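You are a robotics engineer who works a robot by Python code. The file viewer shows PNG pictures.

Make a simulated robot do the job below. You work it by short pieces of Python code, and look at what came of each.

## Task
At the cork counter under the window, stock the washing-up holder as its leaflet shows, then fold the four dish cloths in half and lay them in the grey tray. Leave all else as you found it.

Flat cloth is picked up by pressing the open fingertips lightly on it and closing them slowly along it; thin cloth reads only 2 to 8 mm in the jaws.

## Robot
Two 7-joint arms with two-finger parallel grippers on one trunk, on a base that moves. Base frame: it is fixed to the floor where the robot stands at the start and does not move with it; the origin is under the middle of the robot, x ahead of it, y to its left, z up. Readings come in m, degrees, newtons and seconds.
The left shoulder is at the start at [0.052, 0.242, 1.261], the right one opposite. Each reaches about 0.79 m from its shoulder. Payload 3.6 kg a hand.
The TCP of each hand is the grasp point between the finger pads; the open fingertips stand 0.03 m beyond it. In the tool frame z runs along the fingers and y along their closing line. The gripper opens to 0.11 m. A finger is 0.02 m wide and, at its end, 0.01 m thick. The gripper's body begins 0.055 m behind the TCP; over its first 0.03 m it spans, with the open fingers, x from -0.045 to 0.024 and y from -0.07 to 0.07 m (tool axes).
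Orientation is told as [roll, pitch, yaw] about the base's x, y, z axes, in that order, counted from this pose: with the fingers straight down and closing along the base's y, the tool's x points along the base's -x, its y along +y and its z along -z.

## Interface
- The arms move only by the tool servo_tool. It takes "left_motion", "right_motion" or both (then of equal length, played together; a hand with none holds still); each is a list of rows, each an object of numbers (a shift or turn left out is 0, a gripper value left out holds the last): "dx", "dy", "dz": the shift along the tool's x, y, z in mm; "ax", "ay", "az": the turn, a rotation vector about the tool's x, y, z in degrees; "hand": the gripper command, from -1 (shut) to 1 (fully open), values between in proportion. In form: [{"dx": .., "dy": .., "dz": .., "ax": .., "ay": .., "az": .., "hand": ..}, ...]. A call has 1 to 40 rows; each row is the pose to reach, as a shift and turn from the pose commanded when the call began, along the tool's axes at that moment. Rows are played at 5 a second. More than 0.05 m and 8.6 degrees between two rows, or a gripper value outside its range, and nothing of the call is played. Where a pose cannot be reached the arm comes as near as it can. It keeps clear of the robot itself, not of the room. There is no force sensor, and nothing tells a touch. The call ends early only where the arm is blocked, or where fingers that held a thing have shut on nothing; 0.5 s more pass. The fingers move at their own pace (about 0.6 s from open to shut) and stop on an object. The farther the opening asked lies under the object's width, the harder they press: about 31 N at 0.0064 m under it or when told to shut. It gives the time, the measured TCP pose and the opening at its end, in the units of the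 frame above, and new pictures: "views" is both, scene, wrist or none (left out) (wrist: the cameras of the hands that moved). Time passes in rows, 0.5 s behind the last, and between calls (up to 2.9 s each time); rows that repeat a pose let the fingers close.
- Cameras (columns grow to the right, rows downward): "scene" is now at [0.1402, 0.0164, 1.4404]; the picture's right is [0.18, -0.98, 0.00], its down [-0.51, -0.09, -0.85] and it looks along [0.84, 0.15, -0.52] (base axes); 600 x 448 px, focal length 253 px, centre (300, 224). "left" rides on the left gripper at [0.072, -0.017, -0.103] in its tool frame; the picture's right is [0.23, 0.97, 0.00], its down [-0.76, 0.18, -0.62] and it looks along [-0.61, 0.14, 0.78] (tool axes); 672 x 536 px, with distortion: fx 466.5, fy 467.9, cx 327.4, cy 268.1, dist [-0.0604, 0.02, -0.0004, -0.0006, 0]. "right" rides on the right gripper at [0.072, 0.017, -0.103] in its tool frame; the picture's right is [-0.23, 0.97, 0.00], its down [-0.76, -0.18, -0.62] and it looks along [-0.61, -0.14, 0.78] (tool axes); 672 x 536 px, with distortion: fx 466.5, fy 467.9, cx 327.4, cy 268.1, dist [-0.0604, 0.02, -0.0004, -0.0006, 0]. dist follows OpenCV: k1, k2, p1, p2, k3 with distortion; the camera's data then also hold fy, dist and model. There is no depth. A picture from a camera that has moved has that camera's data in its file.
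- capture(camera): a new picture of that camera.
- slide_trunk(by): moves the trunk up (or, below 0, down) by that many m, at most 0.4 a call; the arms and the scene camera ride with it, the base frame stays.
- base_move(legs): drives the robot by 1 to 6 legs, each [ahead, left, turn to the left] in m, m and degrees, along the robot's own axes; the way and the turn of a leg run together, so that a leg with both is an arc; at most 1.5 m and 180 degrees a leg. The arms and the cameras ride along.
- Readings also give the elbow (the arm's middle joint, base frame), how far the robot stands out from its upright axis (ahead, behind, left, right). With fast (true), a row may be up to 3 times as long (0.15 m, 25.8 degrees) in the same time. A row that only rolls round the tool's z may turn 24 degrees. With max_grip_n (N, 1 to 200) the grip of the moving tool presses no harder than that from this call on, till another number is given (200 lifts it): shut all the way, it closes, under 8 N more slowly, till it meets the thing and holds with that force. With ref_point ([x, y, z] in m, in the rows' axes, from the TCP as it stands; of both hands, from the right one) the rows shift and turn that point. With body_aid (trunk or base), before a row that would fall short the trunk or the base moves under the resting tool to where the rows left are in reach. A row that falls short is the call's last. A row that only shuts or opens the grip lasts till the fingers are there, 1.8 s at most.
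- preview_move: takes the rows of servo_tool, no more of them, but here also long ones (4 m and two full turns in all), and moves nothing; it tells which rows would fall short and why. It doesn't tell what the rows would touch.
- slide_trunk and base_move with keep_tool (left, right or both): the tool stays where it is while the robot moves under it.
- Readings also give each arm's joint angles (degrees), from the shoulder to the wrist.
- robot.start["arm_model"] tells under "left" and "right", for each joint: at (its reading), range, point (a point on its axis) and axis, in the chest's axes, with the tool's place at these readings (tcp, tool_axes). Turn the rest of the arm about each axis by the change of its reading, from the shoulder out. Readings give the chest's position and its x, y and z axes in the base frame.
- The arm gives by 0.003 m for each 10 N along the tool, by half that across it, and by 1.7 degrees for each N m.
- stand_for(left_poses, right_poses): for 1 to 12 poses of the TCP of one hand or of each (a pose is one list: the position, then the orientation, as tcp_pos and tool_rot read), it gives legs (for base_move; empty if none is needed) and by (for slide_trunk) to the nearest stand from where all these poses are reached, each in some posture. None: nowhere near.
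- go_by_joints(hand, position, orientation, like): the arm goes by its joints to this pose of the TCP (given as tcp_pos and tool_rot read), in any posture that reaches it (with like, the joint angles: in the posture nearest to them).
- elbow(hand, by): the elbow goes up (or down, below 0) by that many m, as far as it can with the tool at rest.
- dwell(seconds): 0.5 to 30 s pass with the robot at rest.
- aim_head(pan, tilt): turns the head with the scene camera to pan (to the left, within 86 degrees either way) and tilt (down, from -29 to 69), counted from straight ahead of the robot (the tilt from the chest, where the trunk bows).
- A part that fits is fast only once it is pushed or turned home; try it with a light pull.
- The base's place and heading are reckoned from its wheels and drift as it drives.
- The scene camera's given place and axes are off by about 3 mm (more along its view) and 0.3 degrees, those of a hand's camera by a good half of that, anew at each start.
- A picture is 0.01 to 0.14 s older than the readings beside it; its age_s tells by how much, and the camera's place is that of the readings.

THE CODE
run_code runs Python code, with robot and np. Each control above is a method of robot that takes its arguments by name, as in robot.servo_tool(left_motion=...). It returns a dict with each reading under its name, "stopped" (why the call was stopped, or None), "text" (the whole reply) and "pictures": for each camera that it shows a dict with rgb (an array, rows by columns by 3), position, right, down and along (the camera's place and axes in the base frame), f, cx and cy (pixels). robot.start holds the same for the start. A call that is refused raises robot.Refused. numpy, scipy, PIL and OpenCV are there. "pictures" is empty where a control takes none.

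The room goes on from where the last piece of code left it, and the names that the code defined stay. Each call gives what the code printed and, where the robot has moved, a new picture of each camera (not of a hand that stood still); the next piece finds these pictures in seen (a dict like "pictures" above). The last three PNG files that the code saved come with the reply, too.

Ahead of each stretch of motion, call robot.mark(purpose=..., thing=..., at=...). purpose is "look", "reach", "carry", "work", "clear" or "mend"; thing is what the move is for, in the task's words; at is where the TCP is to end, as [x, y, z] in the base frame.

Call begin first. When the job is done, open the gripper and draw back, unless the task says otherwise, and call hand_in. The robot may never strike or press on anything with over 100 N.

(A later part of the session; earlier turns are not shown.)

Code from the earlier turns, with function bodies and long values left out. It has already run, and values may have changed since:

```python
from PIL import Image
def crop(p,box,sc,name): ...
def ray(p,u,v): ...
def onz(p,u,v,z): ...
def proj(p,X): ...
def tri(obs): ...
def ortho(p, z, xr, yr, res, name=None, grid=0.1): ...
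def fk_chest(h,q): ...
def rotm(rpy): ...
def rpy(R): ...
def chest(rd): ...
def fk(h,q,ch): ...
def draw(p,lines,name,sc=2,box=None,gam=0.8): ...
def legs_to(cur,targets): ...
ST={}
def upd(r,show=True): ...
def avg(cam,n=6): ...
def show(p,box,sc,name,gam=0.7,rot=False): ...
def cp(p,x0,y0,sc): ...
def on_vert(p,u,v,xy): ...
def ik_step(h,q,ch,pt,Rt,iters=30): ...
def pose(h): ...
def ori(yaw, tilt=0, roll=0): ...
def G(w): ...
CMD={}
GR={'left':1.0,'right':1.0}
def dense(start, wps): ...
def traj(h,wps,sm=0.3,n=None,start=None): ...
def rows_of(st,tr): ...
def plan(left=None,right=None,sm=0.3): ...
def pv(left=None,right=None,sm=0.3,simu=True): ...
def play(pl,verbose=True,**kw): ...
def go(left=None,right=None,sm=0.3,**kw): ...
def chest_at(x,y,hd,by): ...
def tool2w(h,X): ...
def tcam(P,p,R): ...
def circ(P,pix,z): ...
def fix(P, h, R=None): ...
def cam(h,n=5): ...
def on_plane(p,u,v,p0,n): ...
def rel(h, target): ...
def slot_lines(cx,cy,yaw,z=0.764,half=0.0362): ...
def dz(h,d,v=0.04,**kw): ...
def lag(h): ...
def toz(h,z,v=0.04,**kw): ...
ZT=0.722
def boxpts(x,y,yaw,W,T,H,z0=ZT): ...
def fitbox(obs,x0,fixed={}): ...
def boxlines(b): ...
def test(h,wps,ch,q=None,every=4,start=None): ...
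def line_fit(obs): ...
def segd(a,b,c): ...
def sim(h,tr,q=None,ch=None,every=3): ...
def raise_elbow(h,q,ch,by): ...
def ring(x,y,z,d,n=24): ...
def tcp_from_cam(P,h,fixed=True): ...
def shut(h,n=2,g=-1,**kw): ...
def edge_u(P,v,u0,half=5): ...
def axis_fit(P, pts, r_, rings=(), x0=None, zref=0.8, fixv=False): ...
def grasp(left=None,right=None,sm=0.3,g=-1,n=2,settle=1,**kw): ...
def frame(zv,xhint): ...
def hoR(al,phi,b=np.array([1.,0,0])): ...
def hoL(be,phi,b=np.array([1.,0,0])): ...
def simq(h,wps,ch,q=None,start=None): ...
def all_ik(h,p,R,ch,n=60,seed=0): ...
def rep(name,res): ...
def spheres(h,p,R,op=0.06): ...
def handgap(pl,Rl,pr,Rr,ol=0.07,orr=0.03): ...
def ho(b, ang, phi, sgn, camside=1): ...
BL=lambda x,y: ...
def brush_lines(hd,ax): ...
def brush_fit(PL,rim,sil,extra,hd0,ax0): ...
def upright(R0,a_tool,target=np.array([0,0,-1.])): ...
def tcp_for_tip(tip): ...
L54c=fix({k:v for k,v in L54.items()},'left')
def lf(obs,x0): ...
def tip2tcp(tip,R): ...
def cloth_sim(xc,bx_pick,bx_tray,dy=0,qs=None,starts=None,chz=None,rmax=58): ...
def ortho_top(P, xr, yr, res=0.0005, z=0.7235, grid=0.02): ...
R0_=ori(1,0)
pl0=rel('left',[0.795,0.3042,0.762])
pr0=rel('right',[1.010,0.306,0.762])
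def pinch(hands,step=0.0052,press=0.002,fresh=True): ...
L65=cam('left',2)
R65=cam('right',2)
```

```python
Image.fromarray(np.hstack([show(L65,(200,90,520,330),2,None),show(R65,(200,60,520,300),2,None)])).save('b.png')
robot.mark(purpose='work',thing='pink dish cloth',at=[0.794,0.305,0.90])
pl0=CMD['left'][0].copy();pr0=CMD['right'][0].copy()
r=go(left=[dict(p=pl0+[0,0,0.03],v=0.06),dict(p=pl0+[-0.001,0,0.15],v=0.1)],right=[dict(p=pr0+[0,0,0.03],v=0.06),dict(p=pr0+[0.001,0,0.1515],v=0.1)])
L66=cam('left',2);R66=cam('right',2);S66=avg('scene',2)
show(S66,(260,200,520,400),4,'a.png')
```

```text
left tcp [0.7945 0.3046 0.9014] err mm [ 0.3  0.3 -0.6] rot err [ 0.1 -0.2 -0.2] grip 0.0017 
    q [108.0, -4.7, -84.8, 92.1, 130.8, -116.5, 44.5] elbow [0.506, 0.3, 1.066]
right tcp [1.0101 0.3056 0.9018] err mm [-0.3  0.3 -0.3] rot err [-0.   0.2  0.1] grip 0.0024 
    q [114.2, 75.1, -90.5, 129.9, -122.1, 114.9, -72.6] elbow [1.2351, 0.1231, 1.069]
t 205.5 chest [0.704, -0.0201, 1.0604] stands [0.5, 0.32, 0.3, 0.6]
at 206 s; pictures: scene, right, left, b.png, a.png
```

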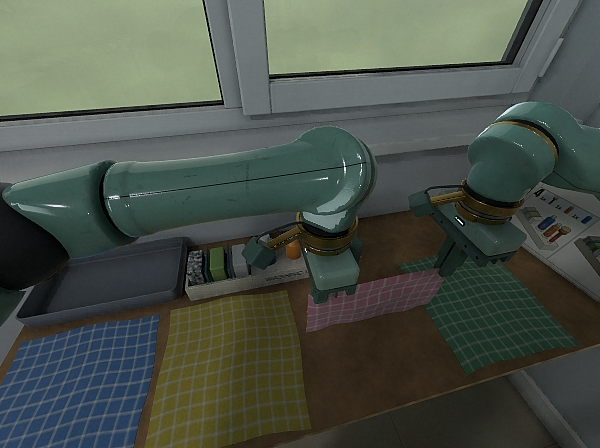

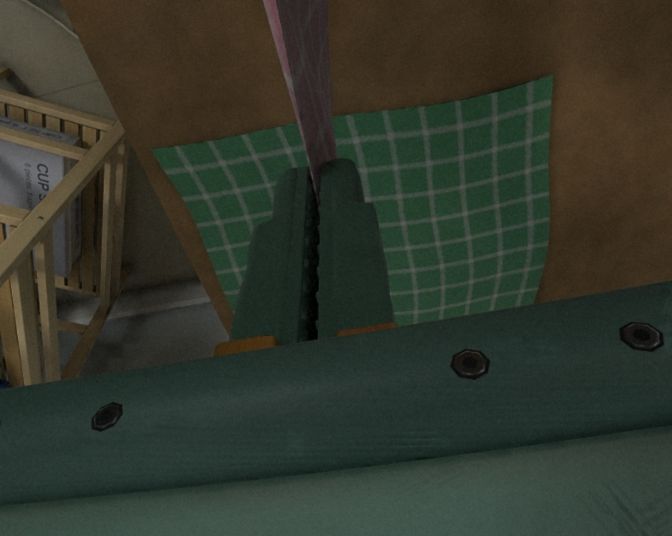

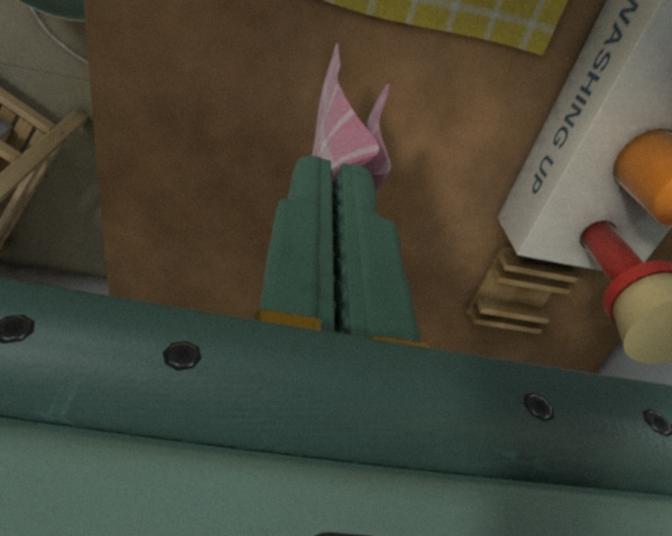

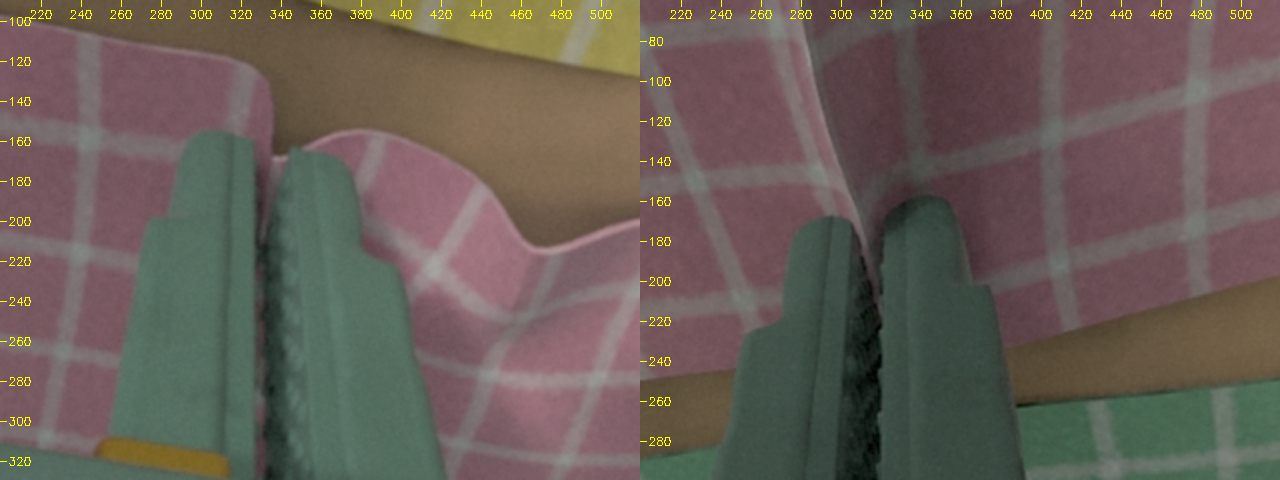

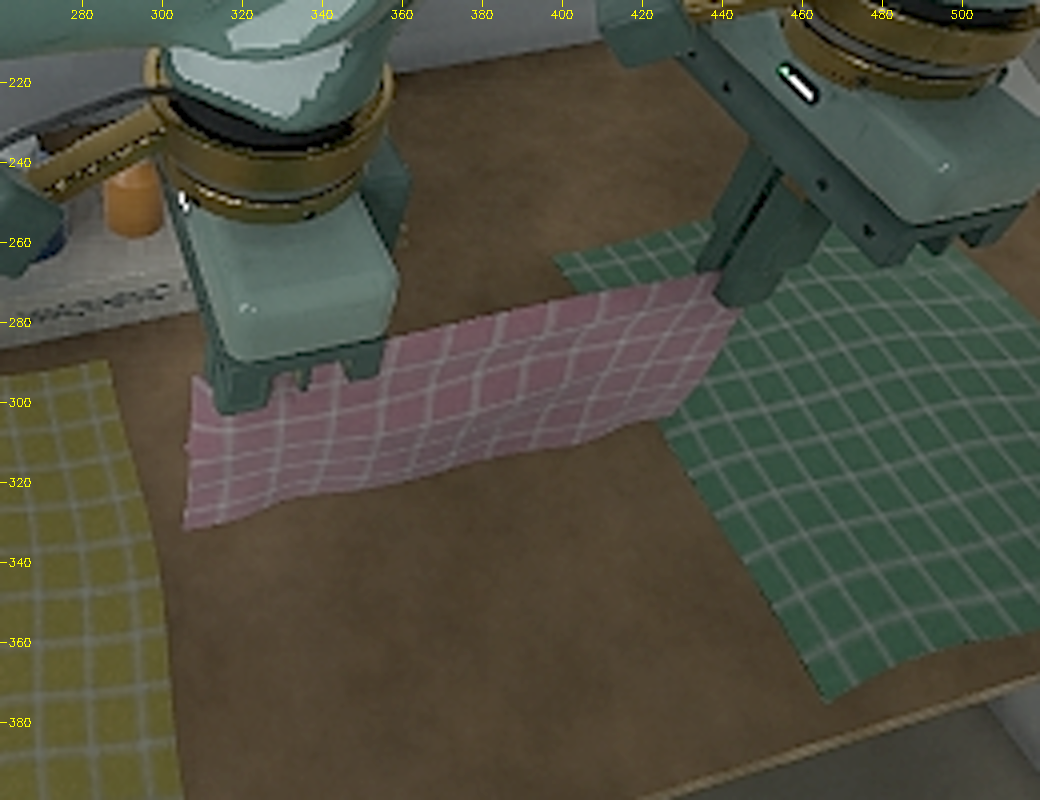

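```python
sc=cp(S66,260,200,4)
print('near-left corner',tri([sc(184,528),(L66,337,43)]),'far-left',tri([sc(184,450),(L66,388,84)]))
print('near-right',on_plane(*sc(672,414),[0,0.305+0.003,0],np.array([0,1.,0])),'mid',on_plane(*sc(440,472),[0,0.308,0],np.array([0,1.,0])),'top mid',on_plane(*sc(550,302),[0,0.308,0],np.array([0,1.,0])))
print('tips',pose('left')[0][2]-0.03)
```

```text
near-left corner (array([0.7747, 0.3028, 0.767 ]), [0.0009, 0.0009]) far-left (array([0.7804, 0.3274, 0.7909]), [0.0014, 0.0014])
near-right [1.0221 0.308  0.766 ] mid [0.9016 0.308  0.7565] top mid [0.9232 0.308  0.8851]
tips 0.8714
at 206 s; pictures: none, as the robot has not moved
```

```python
robot.mark(purpose='carry',thing='pink dish cloth',at=[0.275,0.478,0.78])
r=upd(robot.aim_head(pan=12,tilt=34),False)
r=upd(robot.base_move(legs=legs_to(ST['robot x, y, heading'],[(0.48,-0.127,92.0)])),False);CMD.clear()
print(ST['robot x, y, heading'],pose('left')[0],pose('right')[0],ST['left_grip_width'],ST['right_grip_width'],r['stopped'])
TY=1.5
def two(path,sep,xc=0.382):
    # path: list of (y,z,roll,extra dict) for the fingertips' midpoint
    u=np.array([np.cos(np.radians(TY)),np.sin(np.radians(TY)),0]);W={'left':[],'right':[]}
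    for it in path:
        y,z,ro=it[:3];ex=dict(it[3]) if len(it)>3 else {};x=ex.pop('x',xc);R=ori(TY,0,ro)
        for h,sg in(('left',-1),('right',1)):
            W[h].append(dict(p=tip2tcp(np.array([x,y,z])+sg*sep/2*u,R),R=R,**ex))
    return W
sep=np.linalg.norm(pose('left')[0]-pose('right')[0]);print(sep)
W=two([(0.36,0.882,12,dict(x=0.43,v=0.15)),(0.43,0.888,32,dict(v=0.12)),(0.52,0.878,54,dict(v=0.1)),(0.575,0.856,60,dict(v=0.07))],sep)
pv(left=W['left'],right=W['right'],sm=0.4)
```

```text
[0.4792, -0.1285, 92.0] [0.5648 0.2986 0.9017] [0.7799 0.2994 0.9018] 0.0017 0.0024 None
0.21510151091984464
left 22 rows
0 p [0.557 0.3   0.902] q [ 108.   -3.  -85.   93.  131. -117.   45.] err 0.000 elb [0.27 0.3  1.07] wr [0.56 0.3  1.09]
3 p [0.478 0.317 0.905] q [ 108.   11.  -84.  107.  129. -118.   44.] err 0.000 elb [0.19 0.3  1.07] wr [0.48 0.3  1.09]
6 p [0.39  0.336 0.909] q [ 107.   27.  -82.  117.  126. -119.   39.] err 0.000 elb [0.11 0.27 1.06] wr [0.39 0.31 1.1 ]
9 p [0.313 0.364 0.912] q [ 102.   41.  -78.  123.  117. -120.   30.] err 0.000 elb [0.04 0.23 1.04] wr [0.31 0.31 1.09]
12 p [0.276 0.42  0.911] q [  92.   46.  -71.  124.   91. -113.   18.] err 0.000 elb [0.02 0.21 1.01] wr [0.28 0.31 1.07]
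15 p [0.275 0.478 0.899] q [  84.   45.  -69.  120.   62. -100.    9.] err 0.000 elb [0.02 0.2  0.97] wr [0.28 0.33 1.02]
18 p [0.275 0.521 0.883] q [ 81.  42. -71. 112.  46. -88.   5.] err 0.000 elb [0.04 0.21 0.95] wr [0.28 0.36 0.99]
21 p [0.275 0.546 0.871] q [ 80.  40. -72. 106.  39. -81.   3.] err 0.000 elb [0.05 0.21 0.95] wr [0.28 0.38 0.97]
least distance to shelf post 0.780
right 22 rows
0 p [0.772 0.301 0.902] q [ 114.   74.  -90.  130. -122.  114.  -71.] err 0.000 elb [1.   0.12 1.07] wr [0.77 0.3  1.09]
3 p [0.693 0.32  0.905] q [ 112.   59.  -88.  130. -124.  112.  -55.] err 0.000 elb [0.96 0.19 1.07] wr [0.69 0.31 1.09]
6 p [0.606 0.34  0.909] q [ 112.   41.  -87.  124. -129.  112.  -43.] err 0.000 elb [0.89 0.26 1.08] wr [0.61 0.31 1.1 ]
9 p [0.529 0.369 0.912] q [ 112.   27.  -89.  116. -136.  111.  -36.] err 0.000 elb [0.82 0.29 1.09] wr [0.53 0.32 1.09]
12 p [0.491 0.425 0.911] q [ 114.   20.  -95.  111. -152.  105.  -29.] err 0.000 elb [0.78 0.3  1.09] wr [0.49 0.32 1.07]
15 p [0.49  0.483 0.899] q [ 117.   17. -108.  107. -163.   92.  -16.] err 0.000 elb [0.77 0.31 1.1 ] wr [0.49 0.34 1.02]
18 p [0.49  0.527 0.883] q [ 122.   11. -122.   99. -164.   79.   -0.] err 0.000 elb [0.74 0.3  1.13] wr [0.49 0.37 0.99]
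21 p [0.49  0.552 0.871] q [ 123.    7. -129.   93. -164.   73.    7.] err 0.000 elb [0.72 0.31 1.13] wr [0.49 0.39 0.97]
least distance to shelf post 0.329
every row is in reach
at 210 s; pictures: scene, right, left
```

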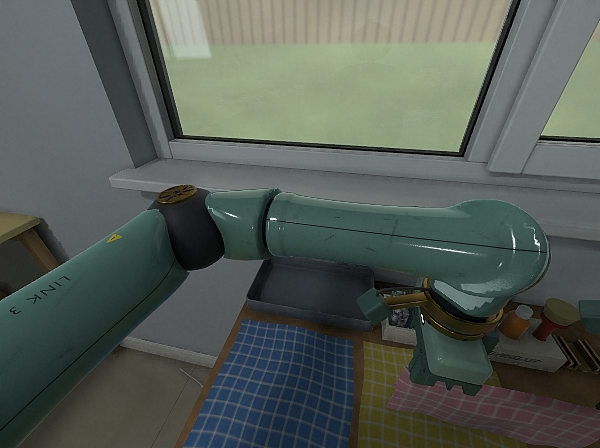

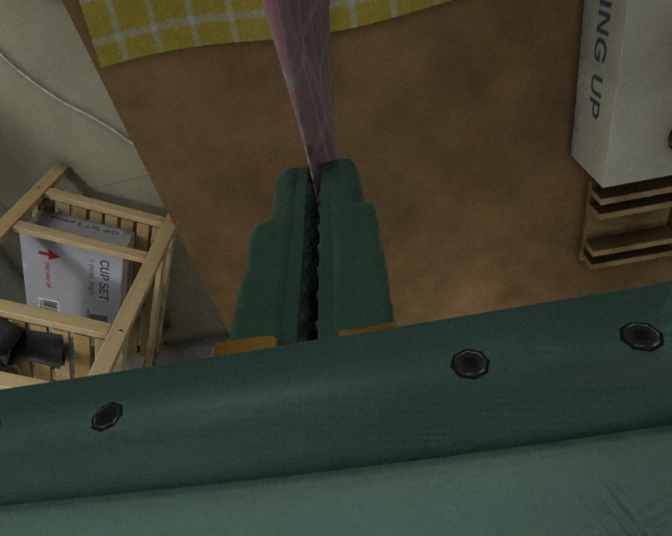

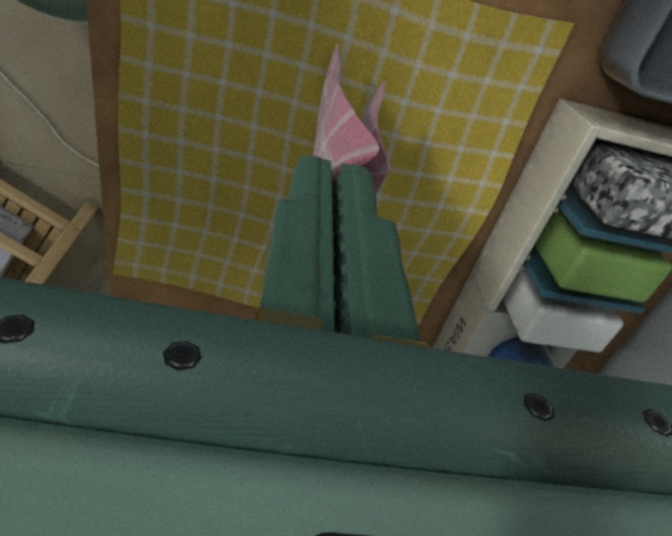

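```python
L67=cam('left',1);R67=cam('right',1)
print('FL bottom',onz(L67,561,99,ZT),'FL top',onz(L67,593,122,0.7665),'| FR top',onz(R67,594,179,0.7665),'(before: 0.5495,0.4445 / 0.869,0.447)')
d=onz(R67,594,179,0.7665)-np.array([0.8688,0.4472,0.7665]);print(d)
if np.abs(d).max()<0.006:
    r=go(left=W['left'],right=W['right'],sm=0.4)
    L68=cam('left',2);R68=cam('right',2);S68=avg('scene',2)
    show(S68,(200,200,440,360),5,'a.png',gam=0.6)
```

```text
FL bottom [0.5525 0.4409 0.722 ] FL top [0.5502 0.4391 0.7665] | FR top [0.8604 0.4417 0.7665] (before: 0.5495,0.4445 / 0.869,0.447)
[-0.0084 -0.0055  0.    ]
at 210 s; pictures: none, as the robot has not moved
```

```python
S67=avg('scene',3)
def tray_lines(dx=0,dy=0):
    f=lambda x,y,z:[x+dx,y+dy+0.026*(x-0.38),z]
    return [[f(0.234,0.449,0.761),f(0.529,0.449,0.761),f(0.529,0.608,0.761),f(0.234,0.608,0.761),f(0.234,0.449,0.761)],[f(0.234,0.448,ZT),f(0.529,0.448,ZT)],
            [f(0.0,0.563,0.948),f(0.7,0.563,0.948)],[f(0.0,0.563,0.973),f(0.7,0.563,0.973)],
            [[0.553+dx,0.4435+dy,0.7665],[0.869+dx,0.4485+dy,0.7665]],[[0.553+dx,0.4435+dy,0.7665],[0.553+dx,0.4435+dy,ZT],[0.869+dx,0.4485+dy,ZT],[0.869+dx,0.4485+dy,0.7665],[0.868+dx,0.5345+dy,0.7665]]]
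i1=draw(L67,tray_lines(),None,sc=2.5,box=(440,0,672,330),gam=0.7);i2=draw(R67,tray_lines(),None,sc=2.5,box=(500,0,672,330),gam=0.7)
Image.fromarray(np.hstack([i1,i2])).save('a.png')
draw(S67,tray_lines(-0.002,0.004),'b.png',sc=3.6,box=(100,160,450,360),gam=0.7)
draw(L54c,tray_lines(),'c.png',sc=2,box=(150,80,672,380),gam=0.7);
```

```text
code5:30: RuntimeWarning: invalid value encountered in cast
  else: cv2.polylines(im,[np.round(uv*8).astype(np.int32)],False,(255,0,255),1,cv2.LINE_AA,3)
at 210 s; pictures: a.png, b.png, c.png
```

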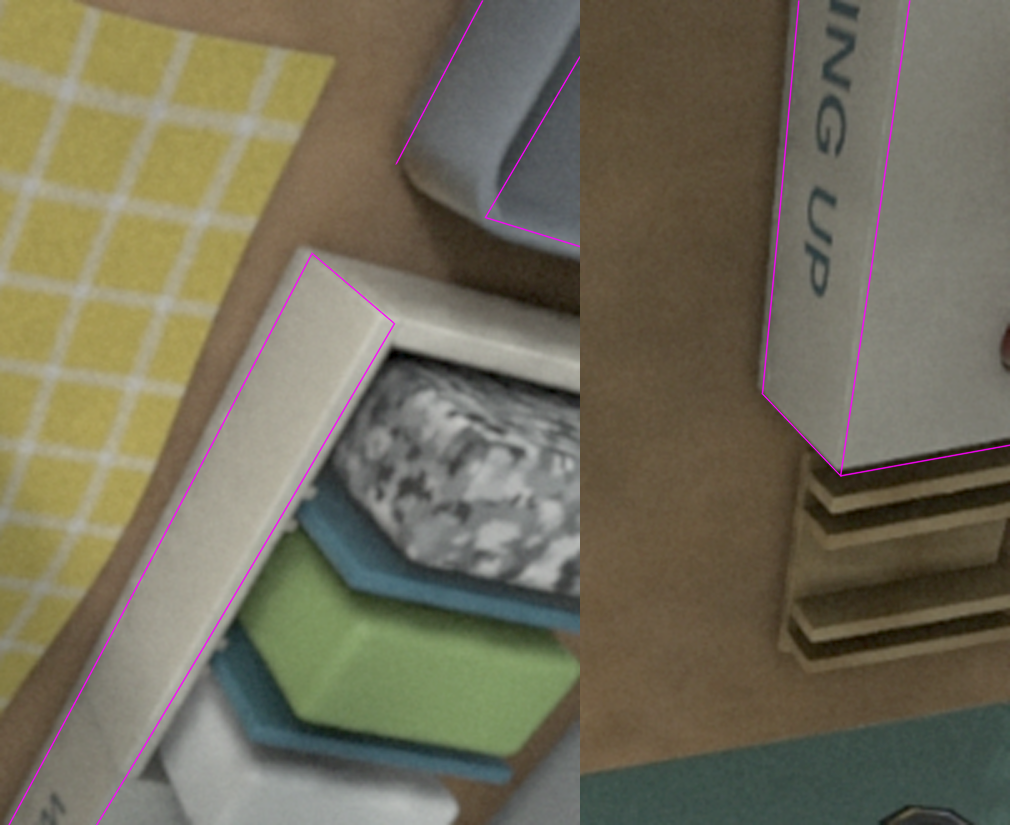

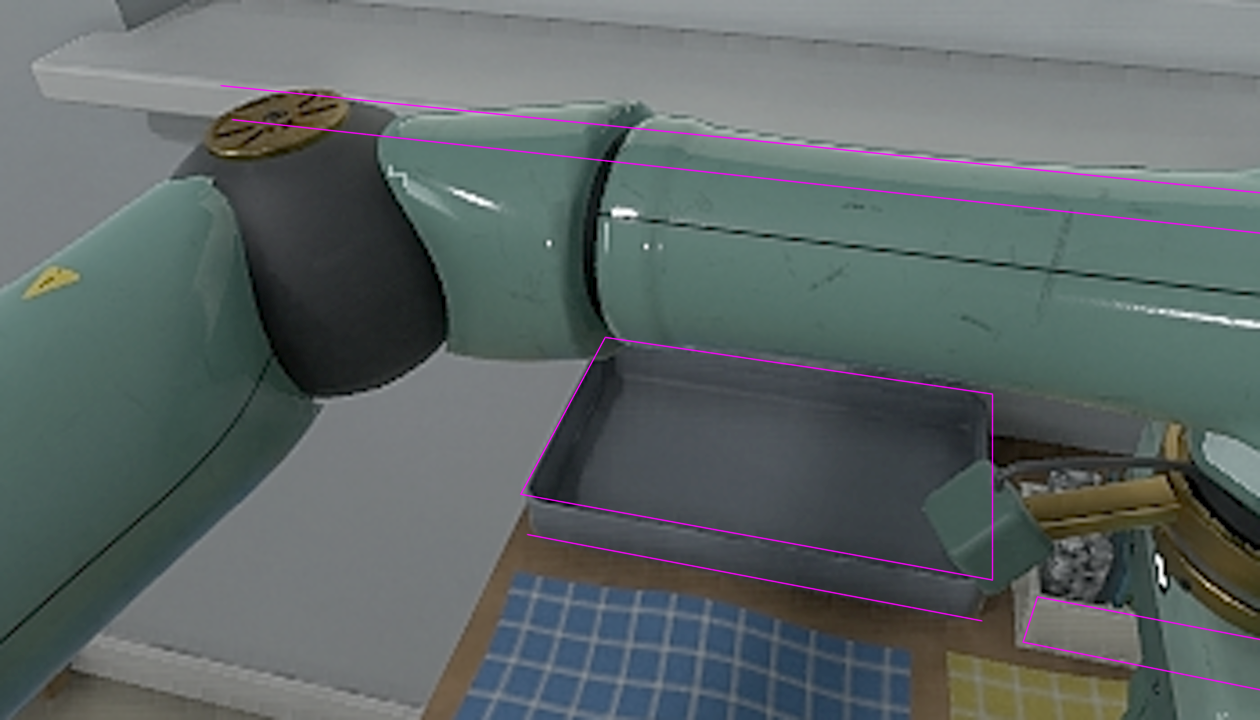

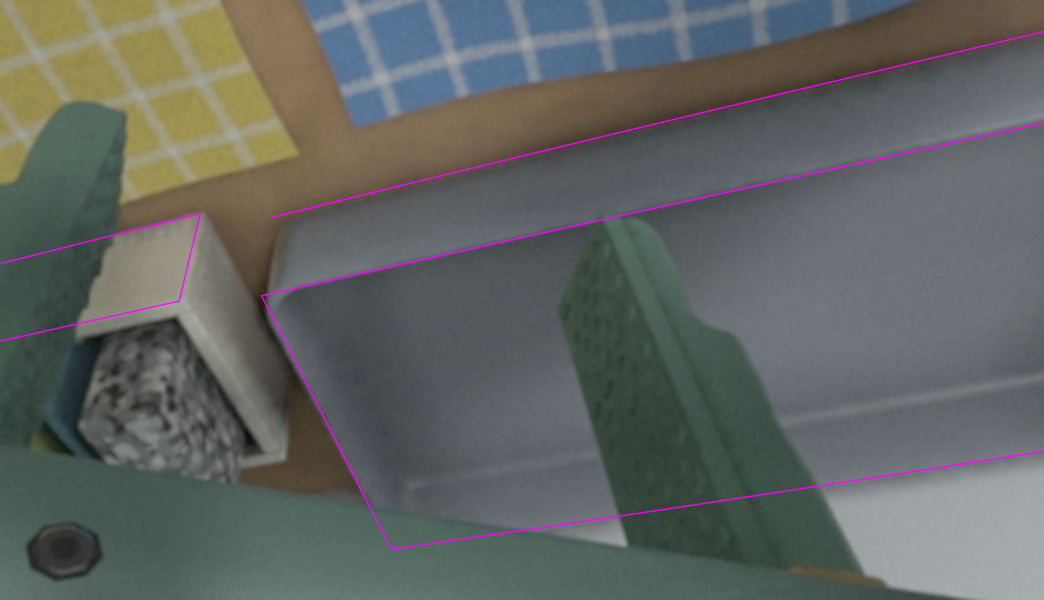

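```python
W=two([(0.36,0.882,12,dict(x=0.43,v=0.15)),(0.43,0.888,32,dict(v=0.12)),(0.52,0.878,54,dict(v=0.1)),(0.574,0.856,60,dict(v=0.07))],sep)
r=go(left=W['left'],right=W['right'],sm=0.4)
L68=cam('left',2);R68=cam('right',2);S68=avg('scene',2)
show(S68,(200,200,440,360),5,'a.png',gam=0.6)
```

```text
left tcp [0.2755 0.5452 0.871 ] err mm [ 0.3 -0.  -0. ] rot err [-0.2  0.1  0.2] grip 0.0017 
    q [80.5, 40.0, -72.6, 106.0, 39.6, -81.7, 3.6] elbow [0.0451, 0.2129, 0.9502]
right tcp [0.4909 0.5511 0.8713] err mm [0.7 0.3 0.3] rot err [-0.2 -0.  -0.1] grip 0.0024 
    q [123.9, 6.8, -129.0, 93.9, -163.4, 72.6, 7.5] elbow [0.7201, 0.304, 1.13]
t 215.1 chest [0.4742, -0.026, 1.0597] stands [0.71, 0.32, 0.49, 0.32]
at 215 s; pictures: scene, right, left, a.png
```

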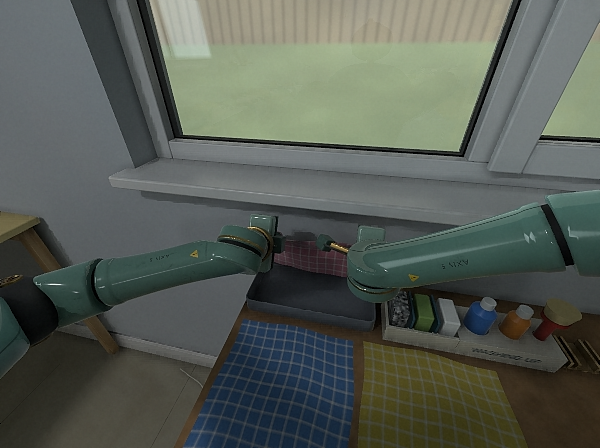

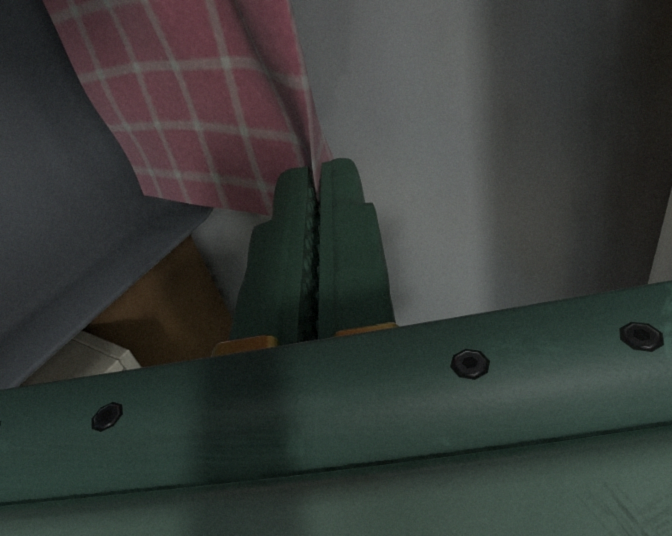

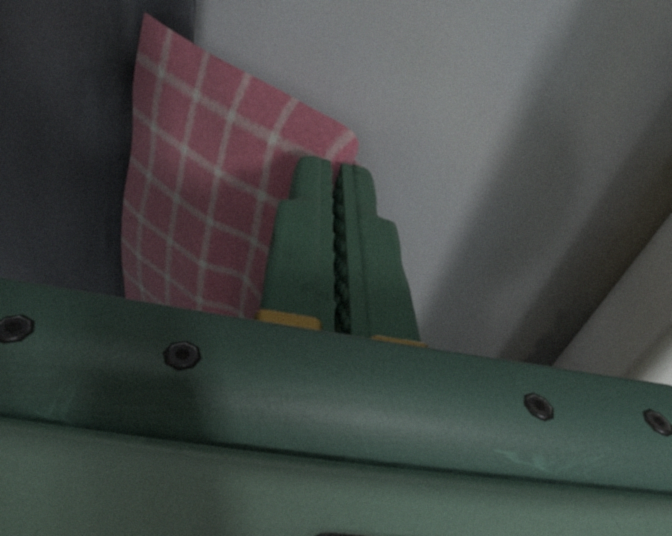

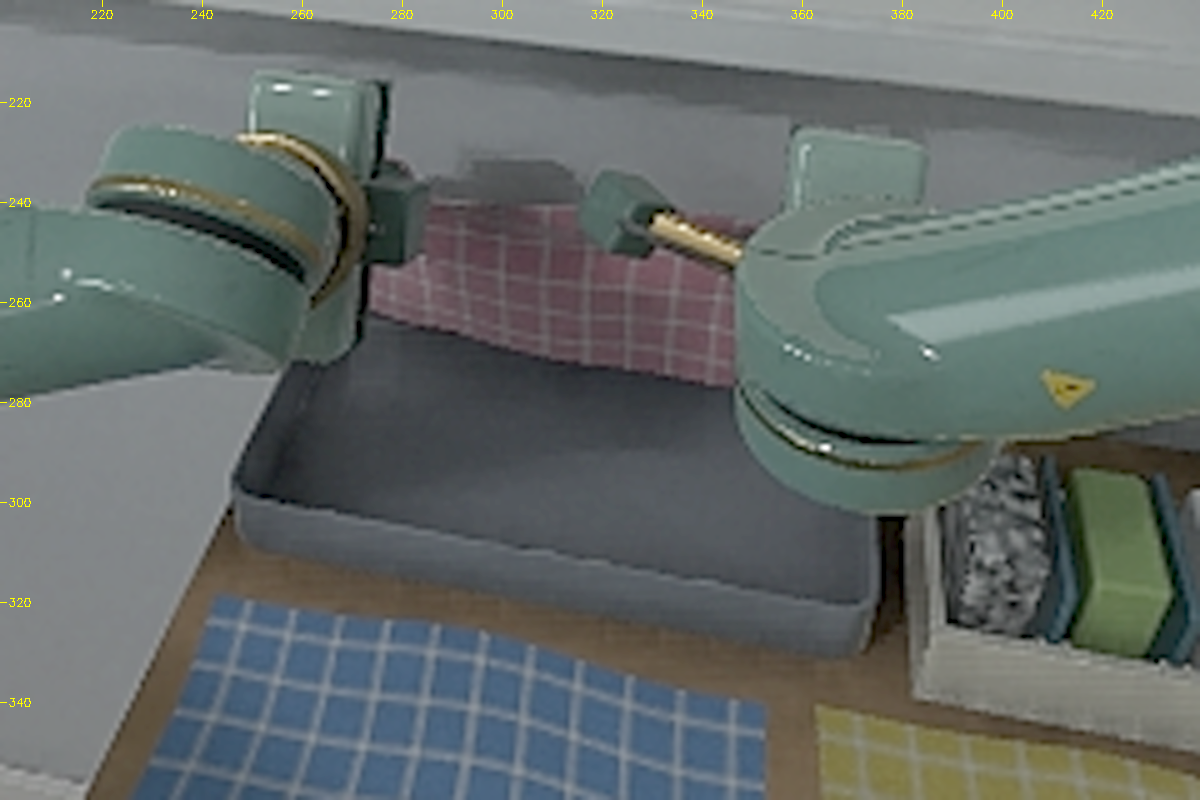

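```python
ex=np.array([1.,0,0])
print('L corner',on_plane(L68,146,13,[0.256,0,0],ex),'R corner',on_plane(R68,143,195,[0.505,0,0],ex))
sc=cp(S68,200,200,5)
# stripe ends on the lower edge
for n,k in(('s',sc(430,325)),('s',sc(503,350)),('s',sc(586,363)),('s',sc(668,375)),('s',sc(730,387))):
    print([on_plane(*k,[0,y,0],np.array([0,1.,0])).round(4) for y in(0.574,0.584,0.594)])
for k,x in(((137,110),0.297),((131,160),0.32),((122,225),0.365),((125,295),0.43)): print('L',on_plane(L68,*k,[x,0,0],ex))
for k,x in(((112,130),0.465),((80,78),0.443),((46,5),0.42)): print('R',on_plane(R68,*k,[x,0,0],ex))
```

```text
L corner [0.256  0.6006 0.7424] R corner [0.505  0.5845 0.7439]
[array([0.2951, 0.574 , 0.7624]), array([0.2918, 0.584 , 0.7526]), array([0.2885, 0.594 , 0.7427])]
[array([0.3351, 0.574 , 0.7534]), array([0.3326, 0.584 , 0.7434]), array([0.3302, 0.594 , 0.7334])]
[array([0.3797, 0.574 , 0.7545]), array([0.3782, 0.584 , 0.7445]), array([0.3767, 0.594 , 0.7345])]
[array([0.4225, 0.574 , 0.7561]), array([0.4219, 0.584 , 0.7462]), array([0.4213, 0.594 , 0.7362])]
[array([0.4543, 0.574 , 0.7552]), array([0.4543, 0.584 , 0.7453]), array([0.4544, 0.594 , 0.7353])]
L [0.297  0.5953 0.7438]
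L [0.32   0.5901 0.746 ]
L [0.365  0.5937 0.7348]
L [0.43   0.604  0.7243]
R [0.465  0.5699 0.7699]
R [0.443  0.5632 0.7777]
R [0.42   0.5488 0.8036]
at 215 s; pictures: none, as the robot has not moved
```

```python
W=two([(0.562,0.834,54,dict(v=0.06)),(0.527,0.792,40,dict(v=0.07)),(0.495,0.760,22,dict(v=0.07)),(0.476,0.746,12,dict(v=0.05))],sep)
r=go(left=W['left'],right=W['right'],sm=0.3)
L69=cam('left',2);R69=cam('right',2);S69=avg('scene',2)
show(S69,(200,200,440,360),5,'a.png',gam=0.6)
```

```text
left tcp [0.2747 0.4667 0.775 ] err mm [ 0.1 -0.2 -0.3] rot err [ 0.1 -0.1 -0.1] grip 0.0017 
    q [83.9, 36.2, -74.9, 93.7, 94.4, -102.9, -3.4] elbow [0.063, 0.23, 0.9579]
right tcp [0.4898 0.4728 0.7751] err mm [ 0.1  0.2 -0.2] rot err [0.2 0.  0.1] grip 0.0024 
    q [114.1, 8.5, -119.1, 80.8, -109.5, 70.4, -35.6] elbow [0.726, 0.312, 1.082]
t 218.1 chest [0.4742, -0.0258, 1.0597] stands [0.64, 0.32, 0.48, 0.33]
at 218 s; pictures: scene, right, left, a.png
```

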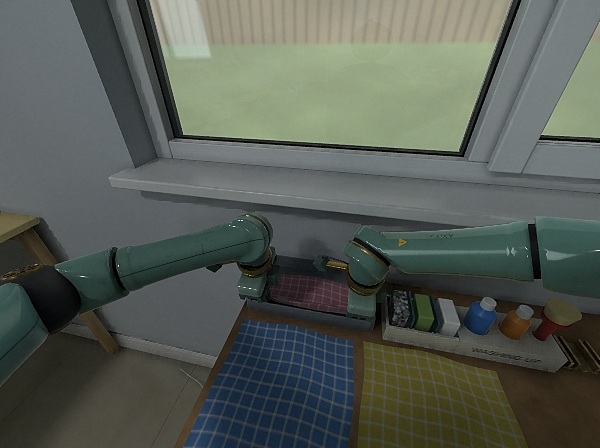

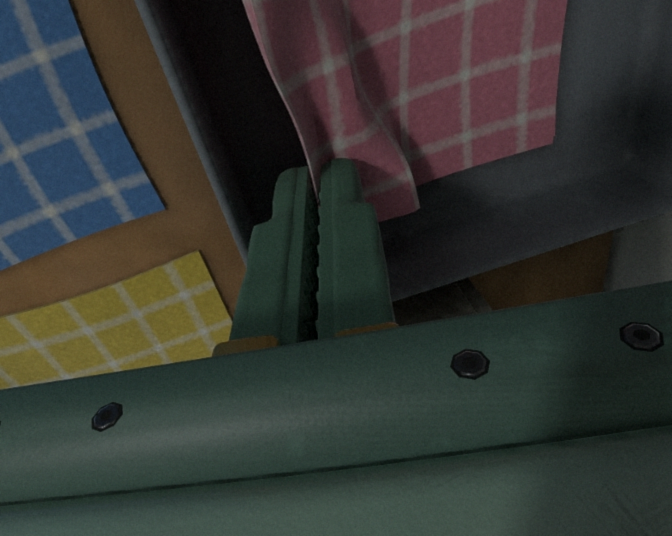

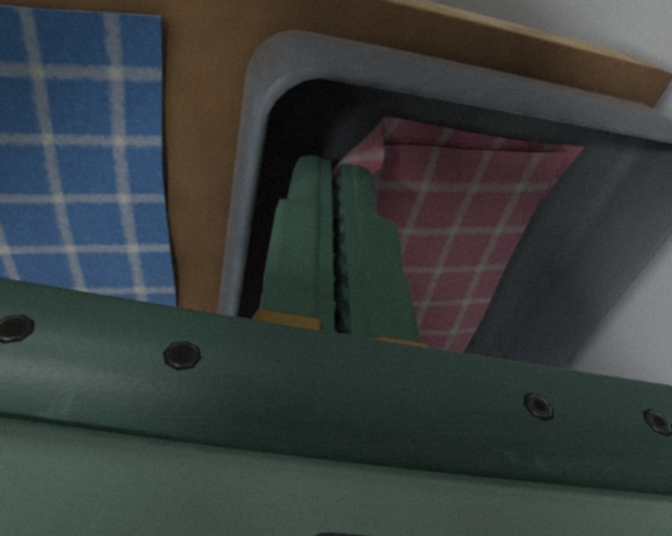

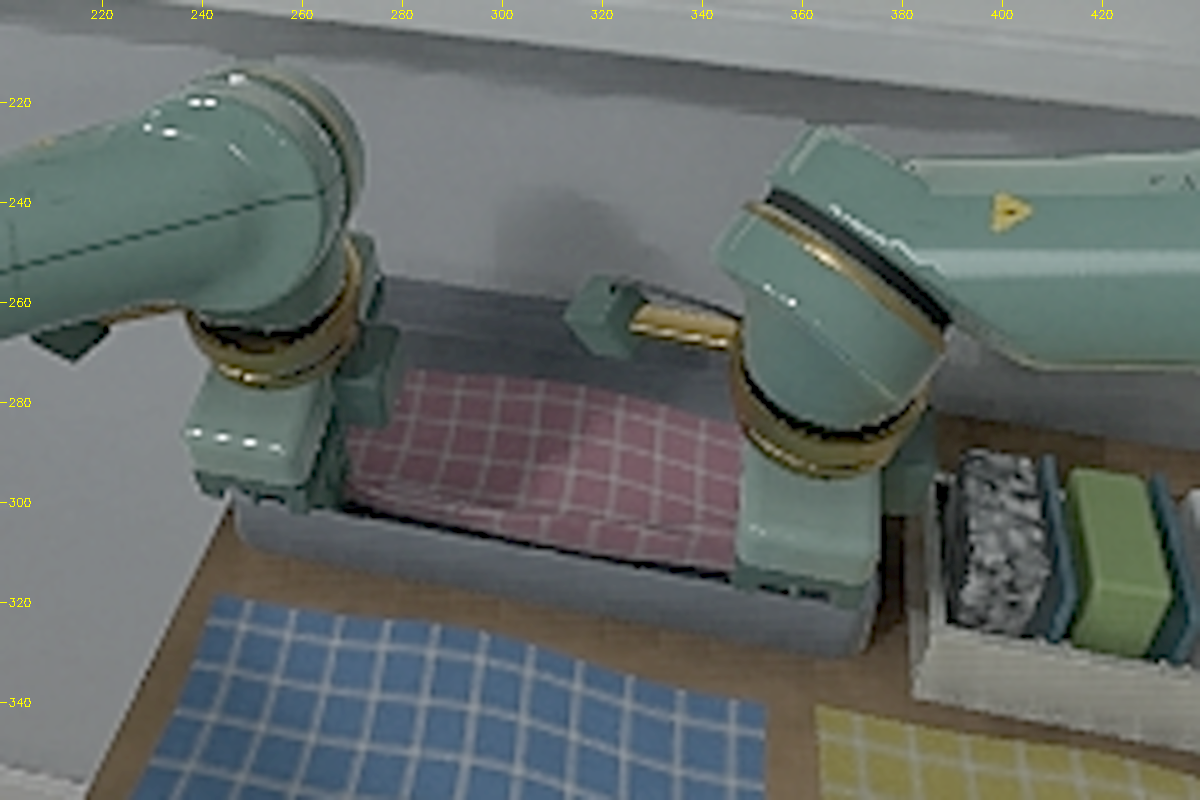

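```python
zf=0.729
print('L corner',onz(L69,582,147,zf),onz(L69,530,220,zf),onz(L69,467,350,zf),'R corner',onz(R69,555,143,zf),onz(R69,567,5,zf))
show(L69,(300,90,620,360),3.5,'a.png',gam=0.5)
show(R69,(230,0,600,260),3.2,'b.png',gam=0.5)
```

```text
L corner [0.2529 0.5768 0.729 ] [0.2888 0.5732 0.729 ] [0.3756 0.5844 0.729 ] R corner [0.5053 0.5734 0.729 ] [0.4561 0.5734 0.729 ]
at 218 s; pictures: a.png, b.png
```

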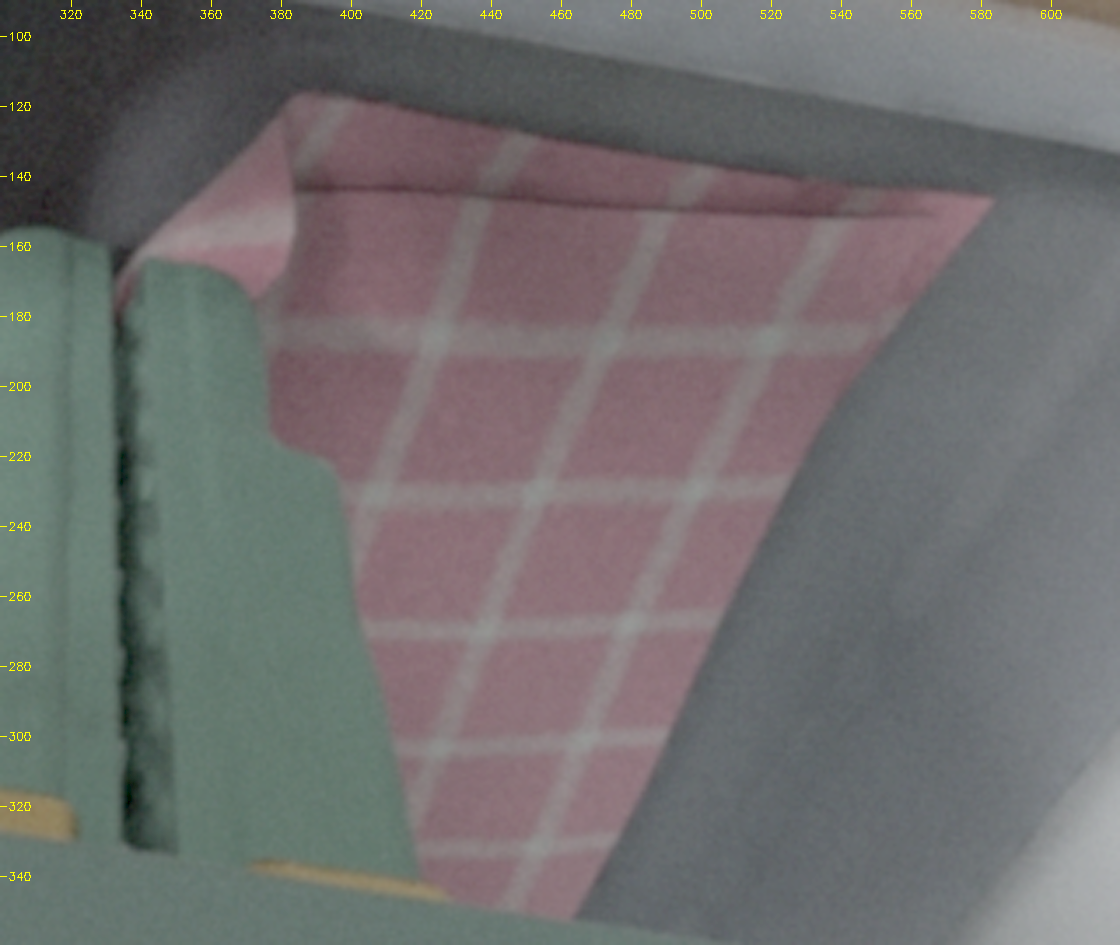

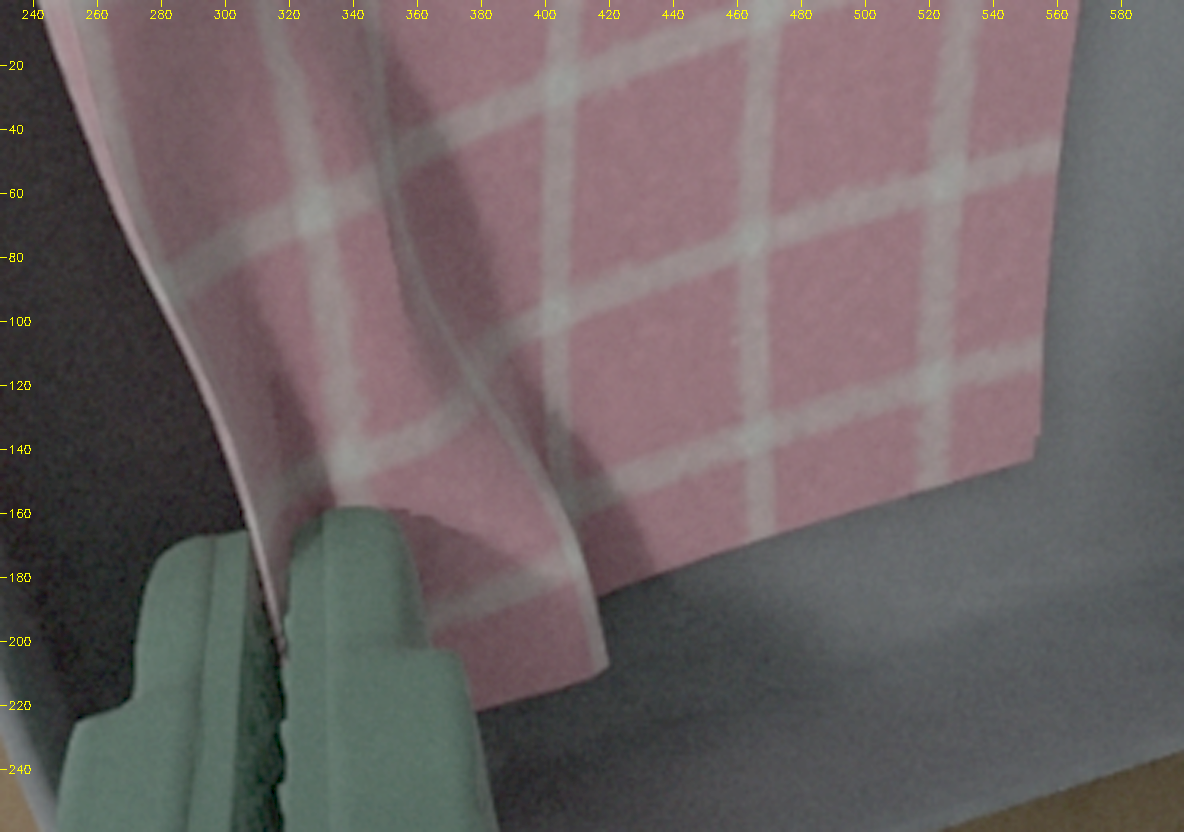

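```python
import inspect
Ps=avg('scene',3);Pl=cam('left',3);Pr=cam('right',3)
show(Ps,(0,0,600,448),2,'a.png')
show(Pl,(0,0,672,536),1.4,'b.png');show(Pr,(0,0,672,536),1.4,'c.png')
```

```text
at 218 s; pictures: a.png, b.png, c.png
```

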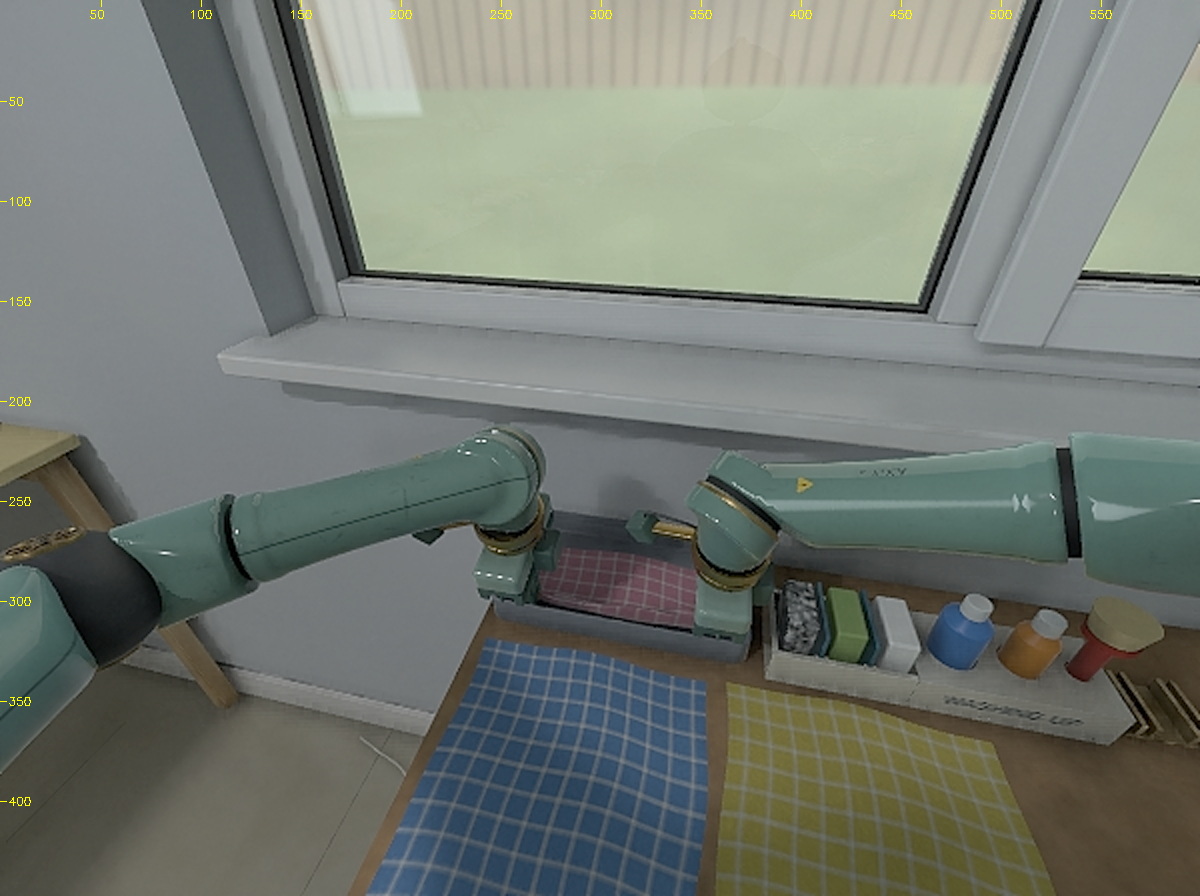

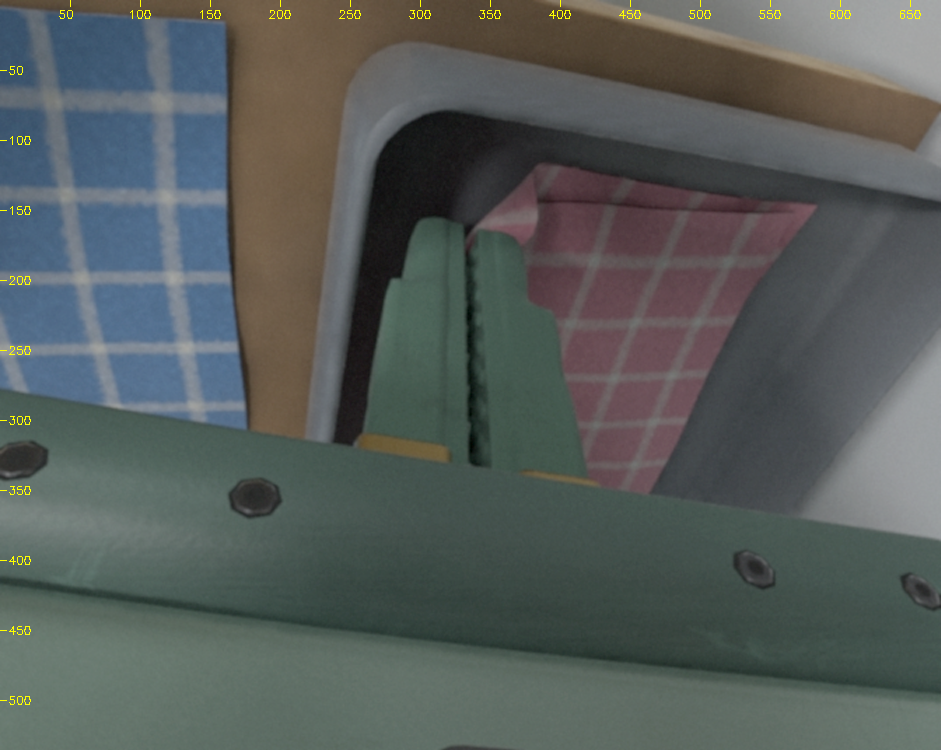

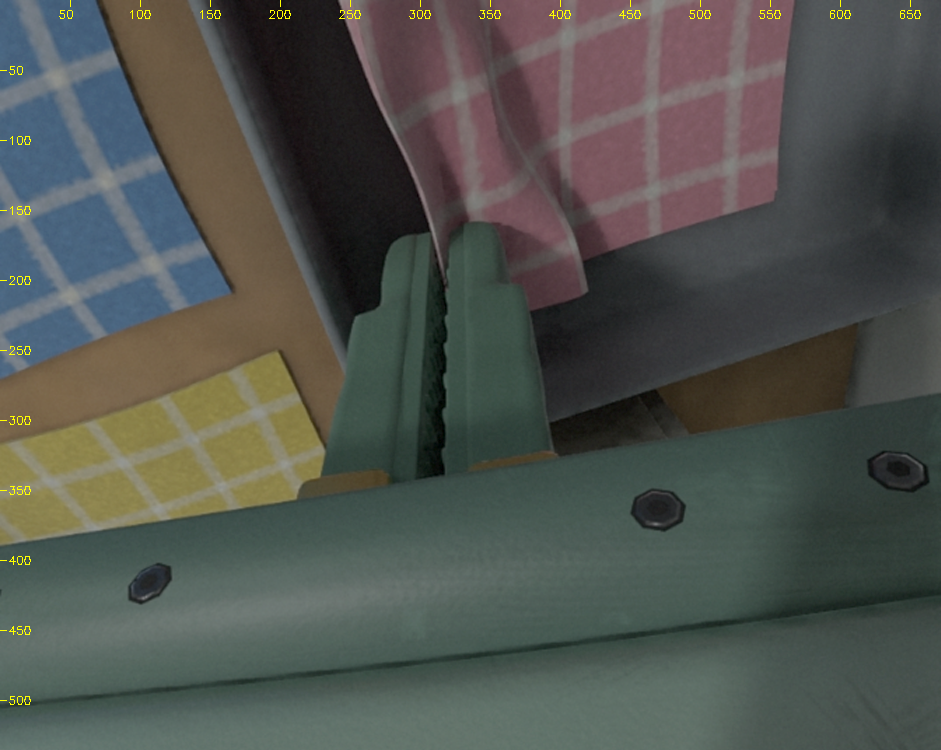

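```python
a=ortho_top(Pl,(0.21,0.40),(0.43,0.63),res=0.0003,z=0.728);b=ortho_top(Pr,(0.37,0.56),(0.43,0.63),res=0.0003,z=0.728)
Image.fromarray(np.hstack([a,b])).save('a.png')
a=ortho_top(Pl,(0.21,0.40),(0.43,0.63),res=0.0003,z=0.758);b=ortho_top(Pr,(0.37,0.56),(0.43,0.63),res=0.0003,z=0.758)
Image.fromarray(np.hstack([a,b])).save('b.png')
```

```text
at 218 s; pictures: a.png, b.png
```

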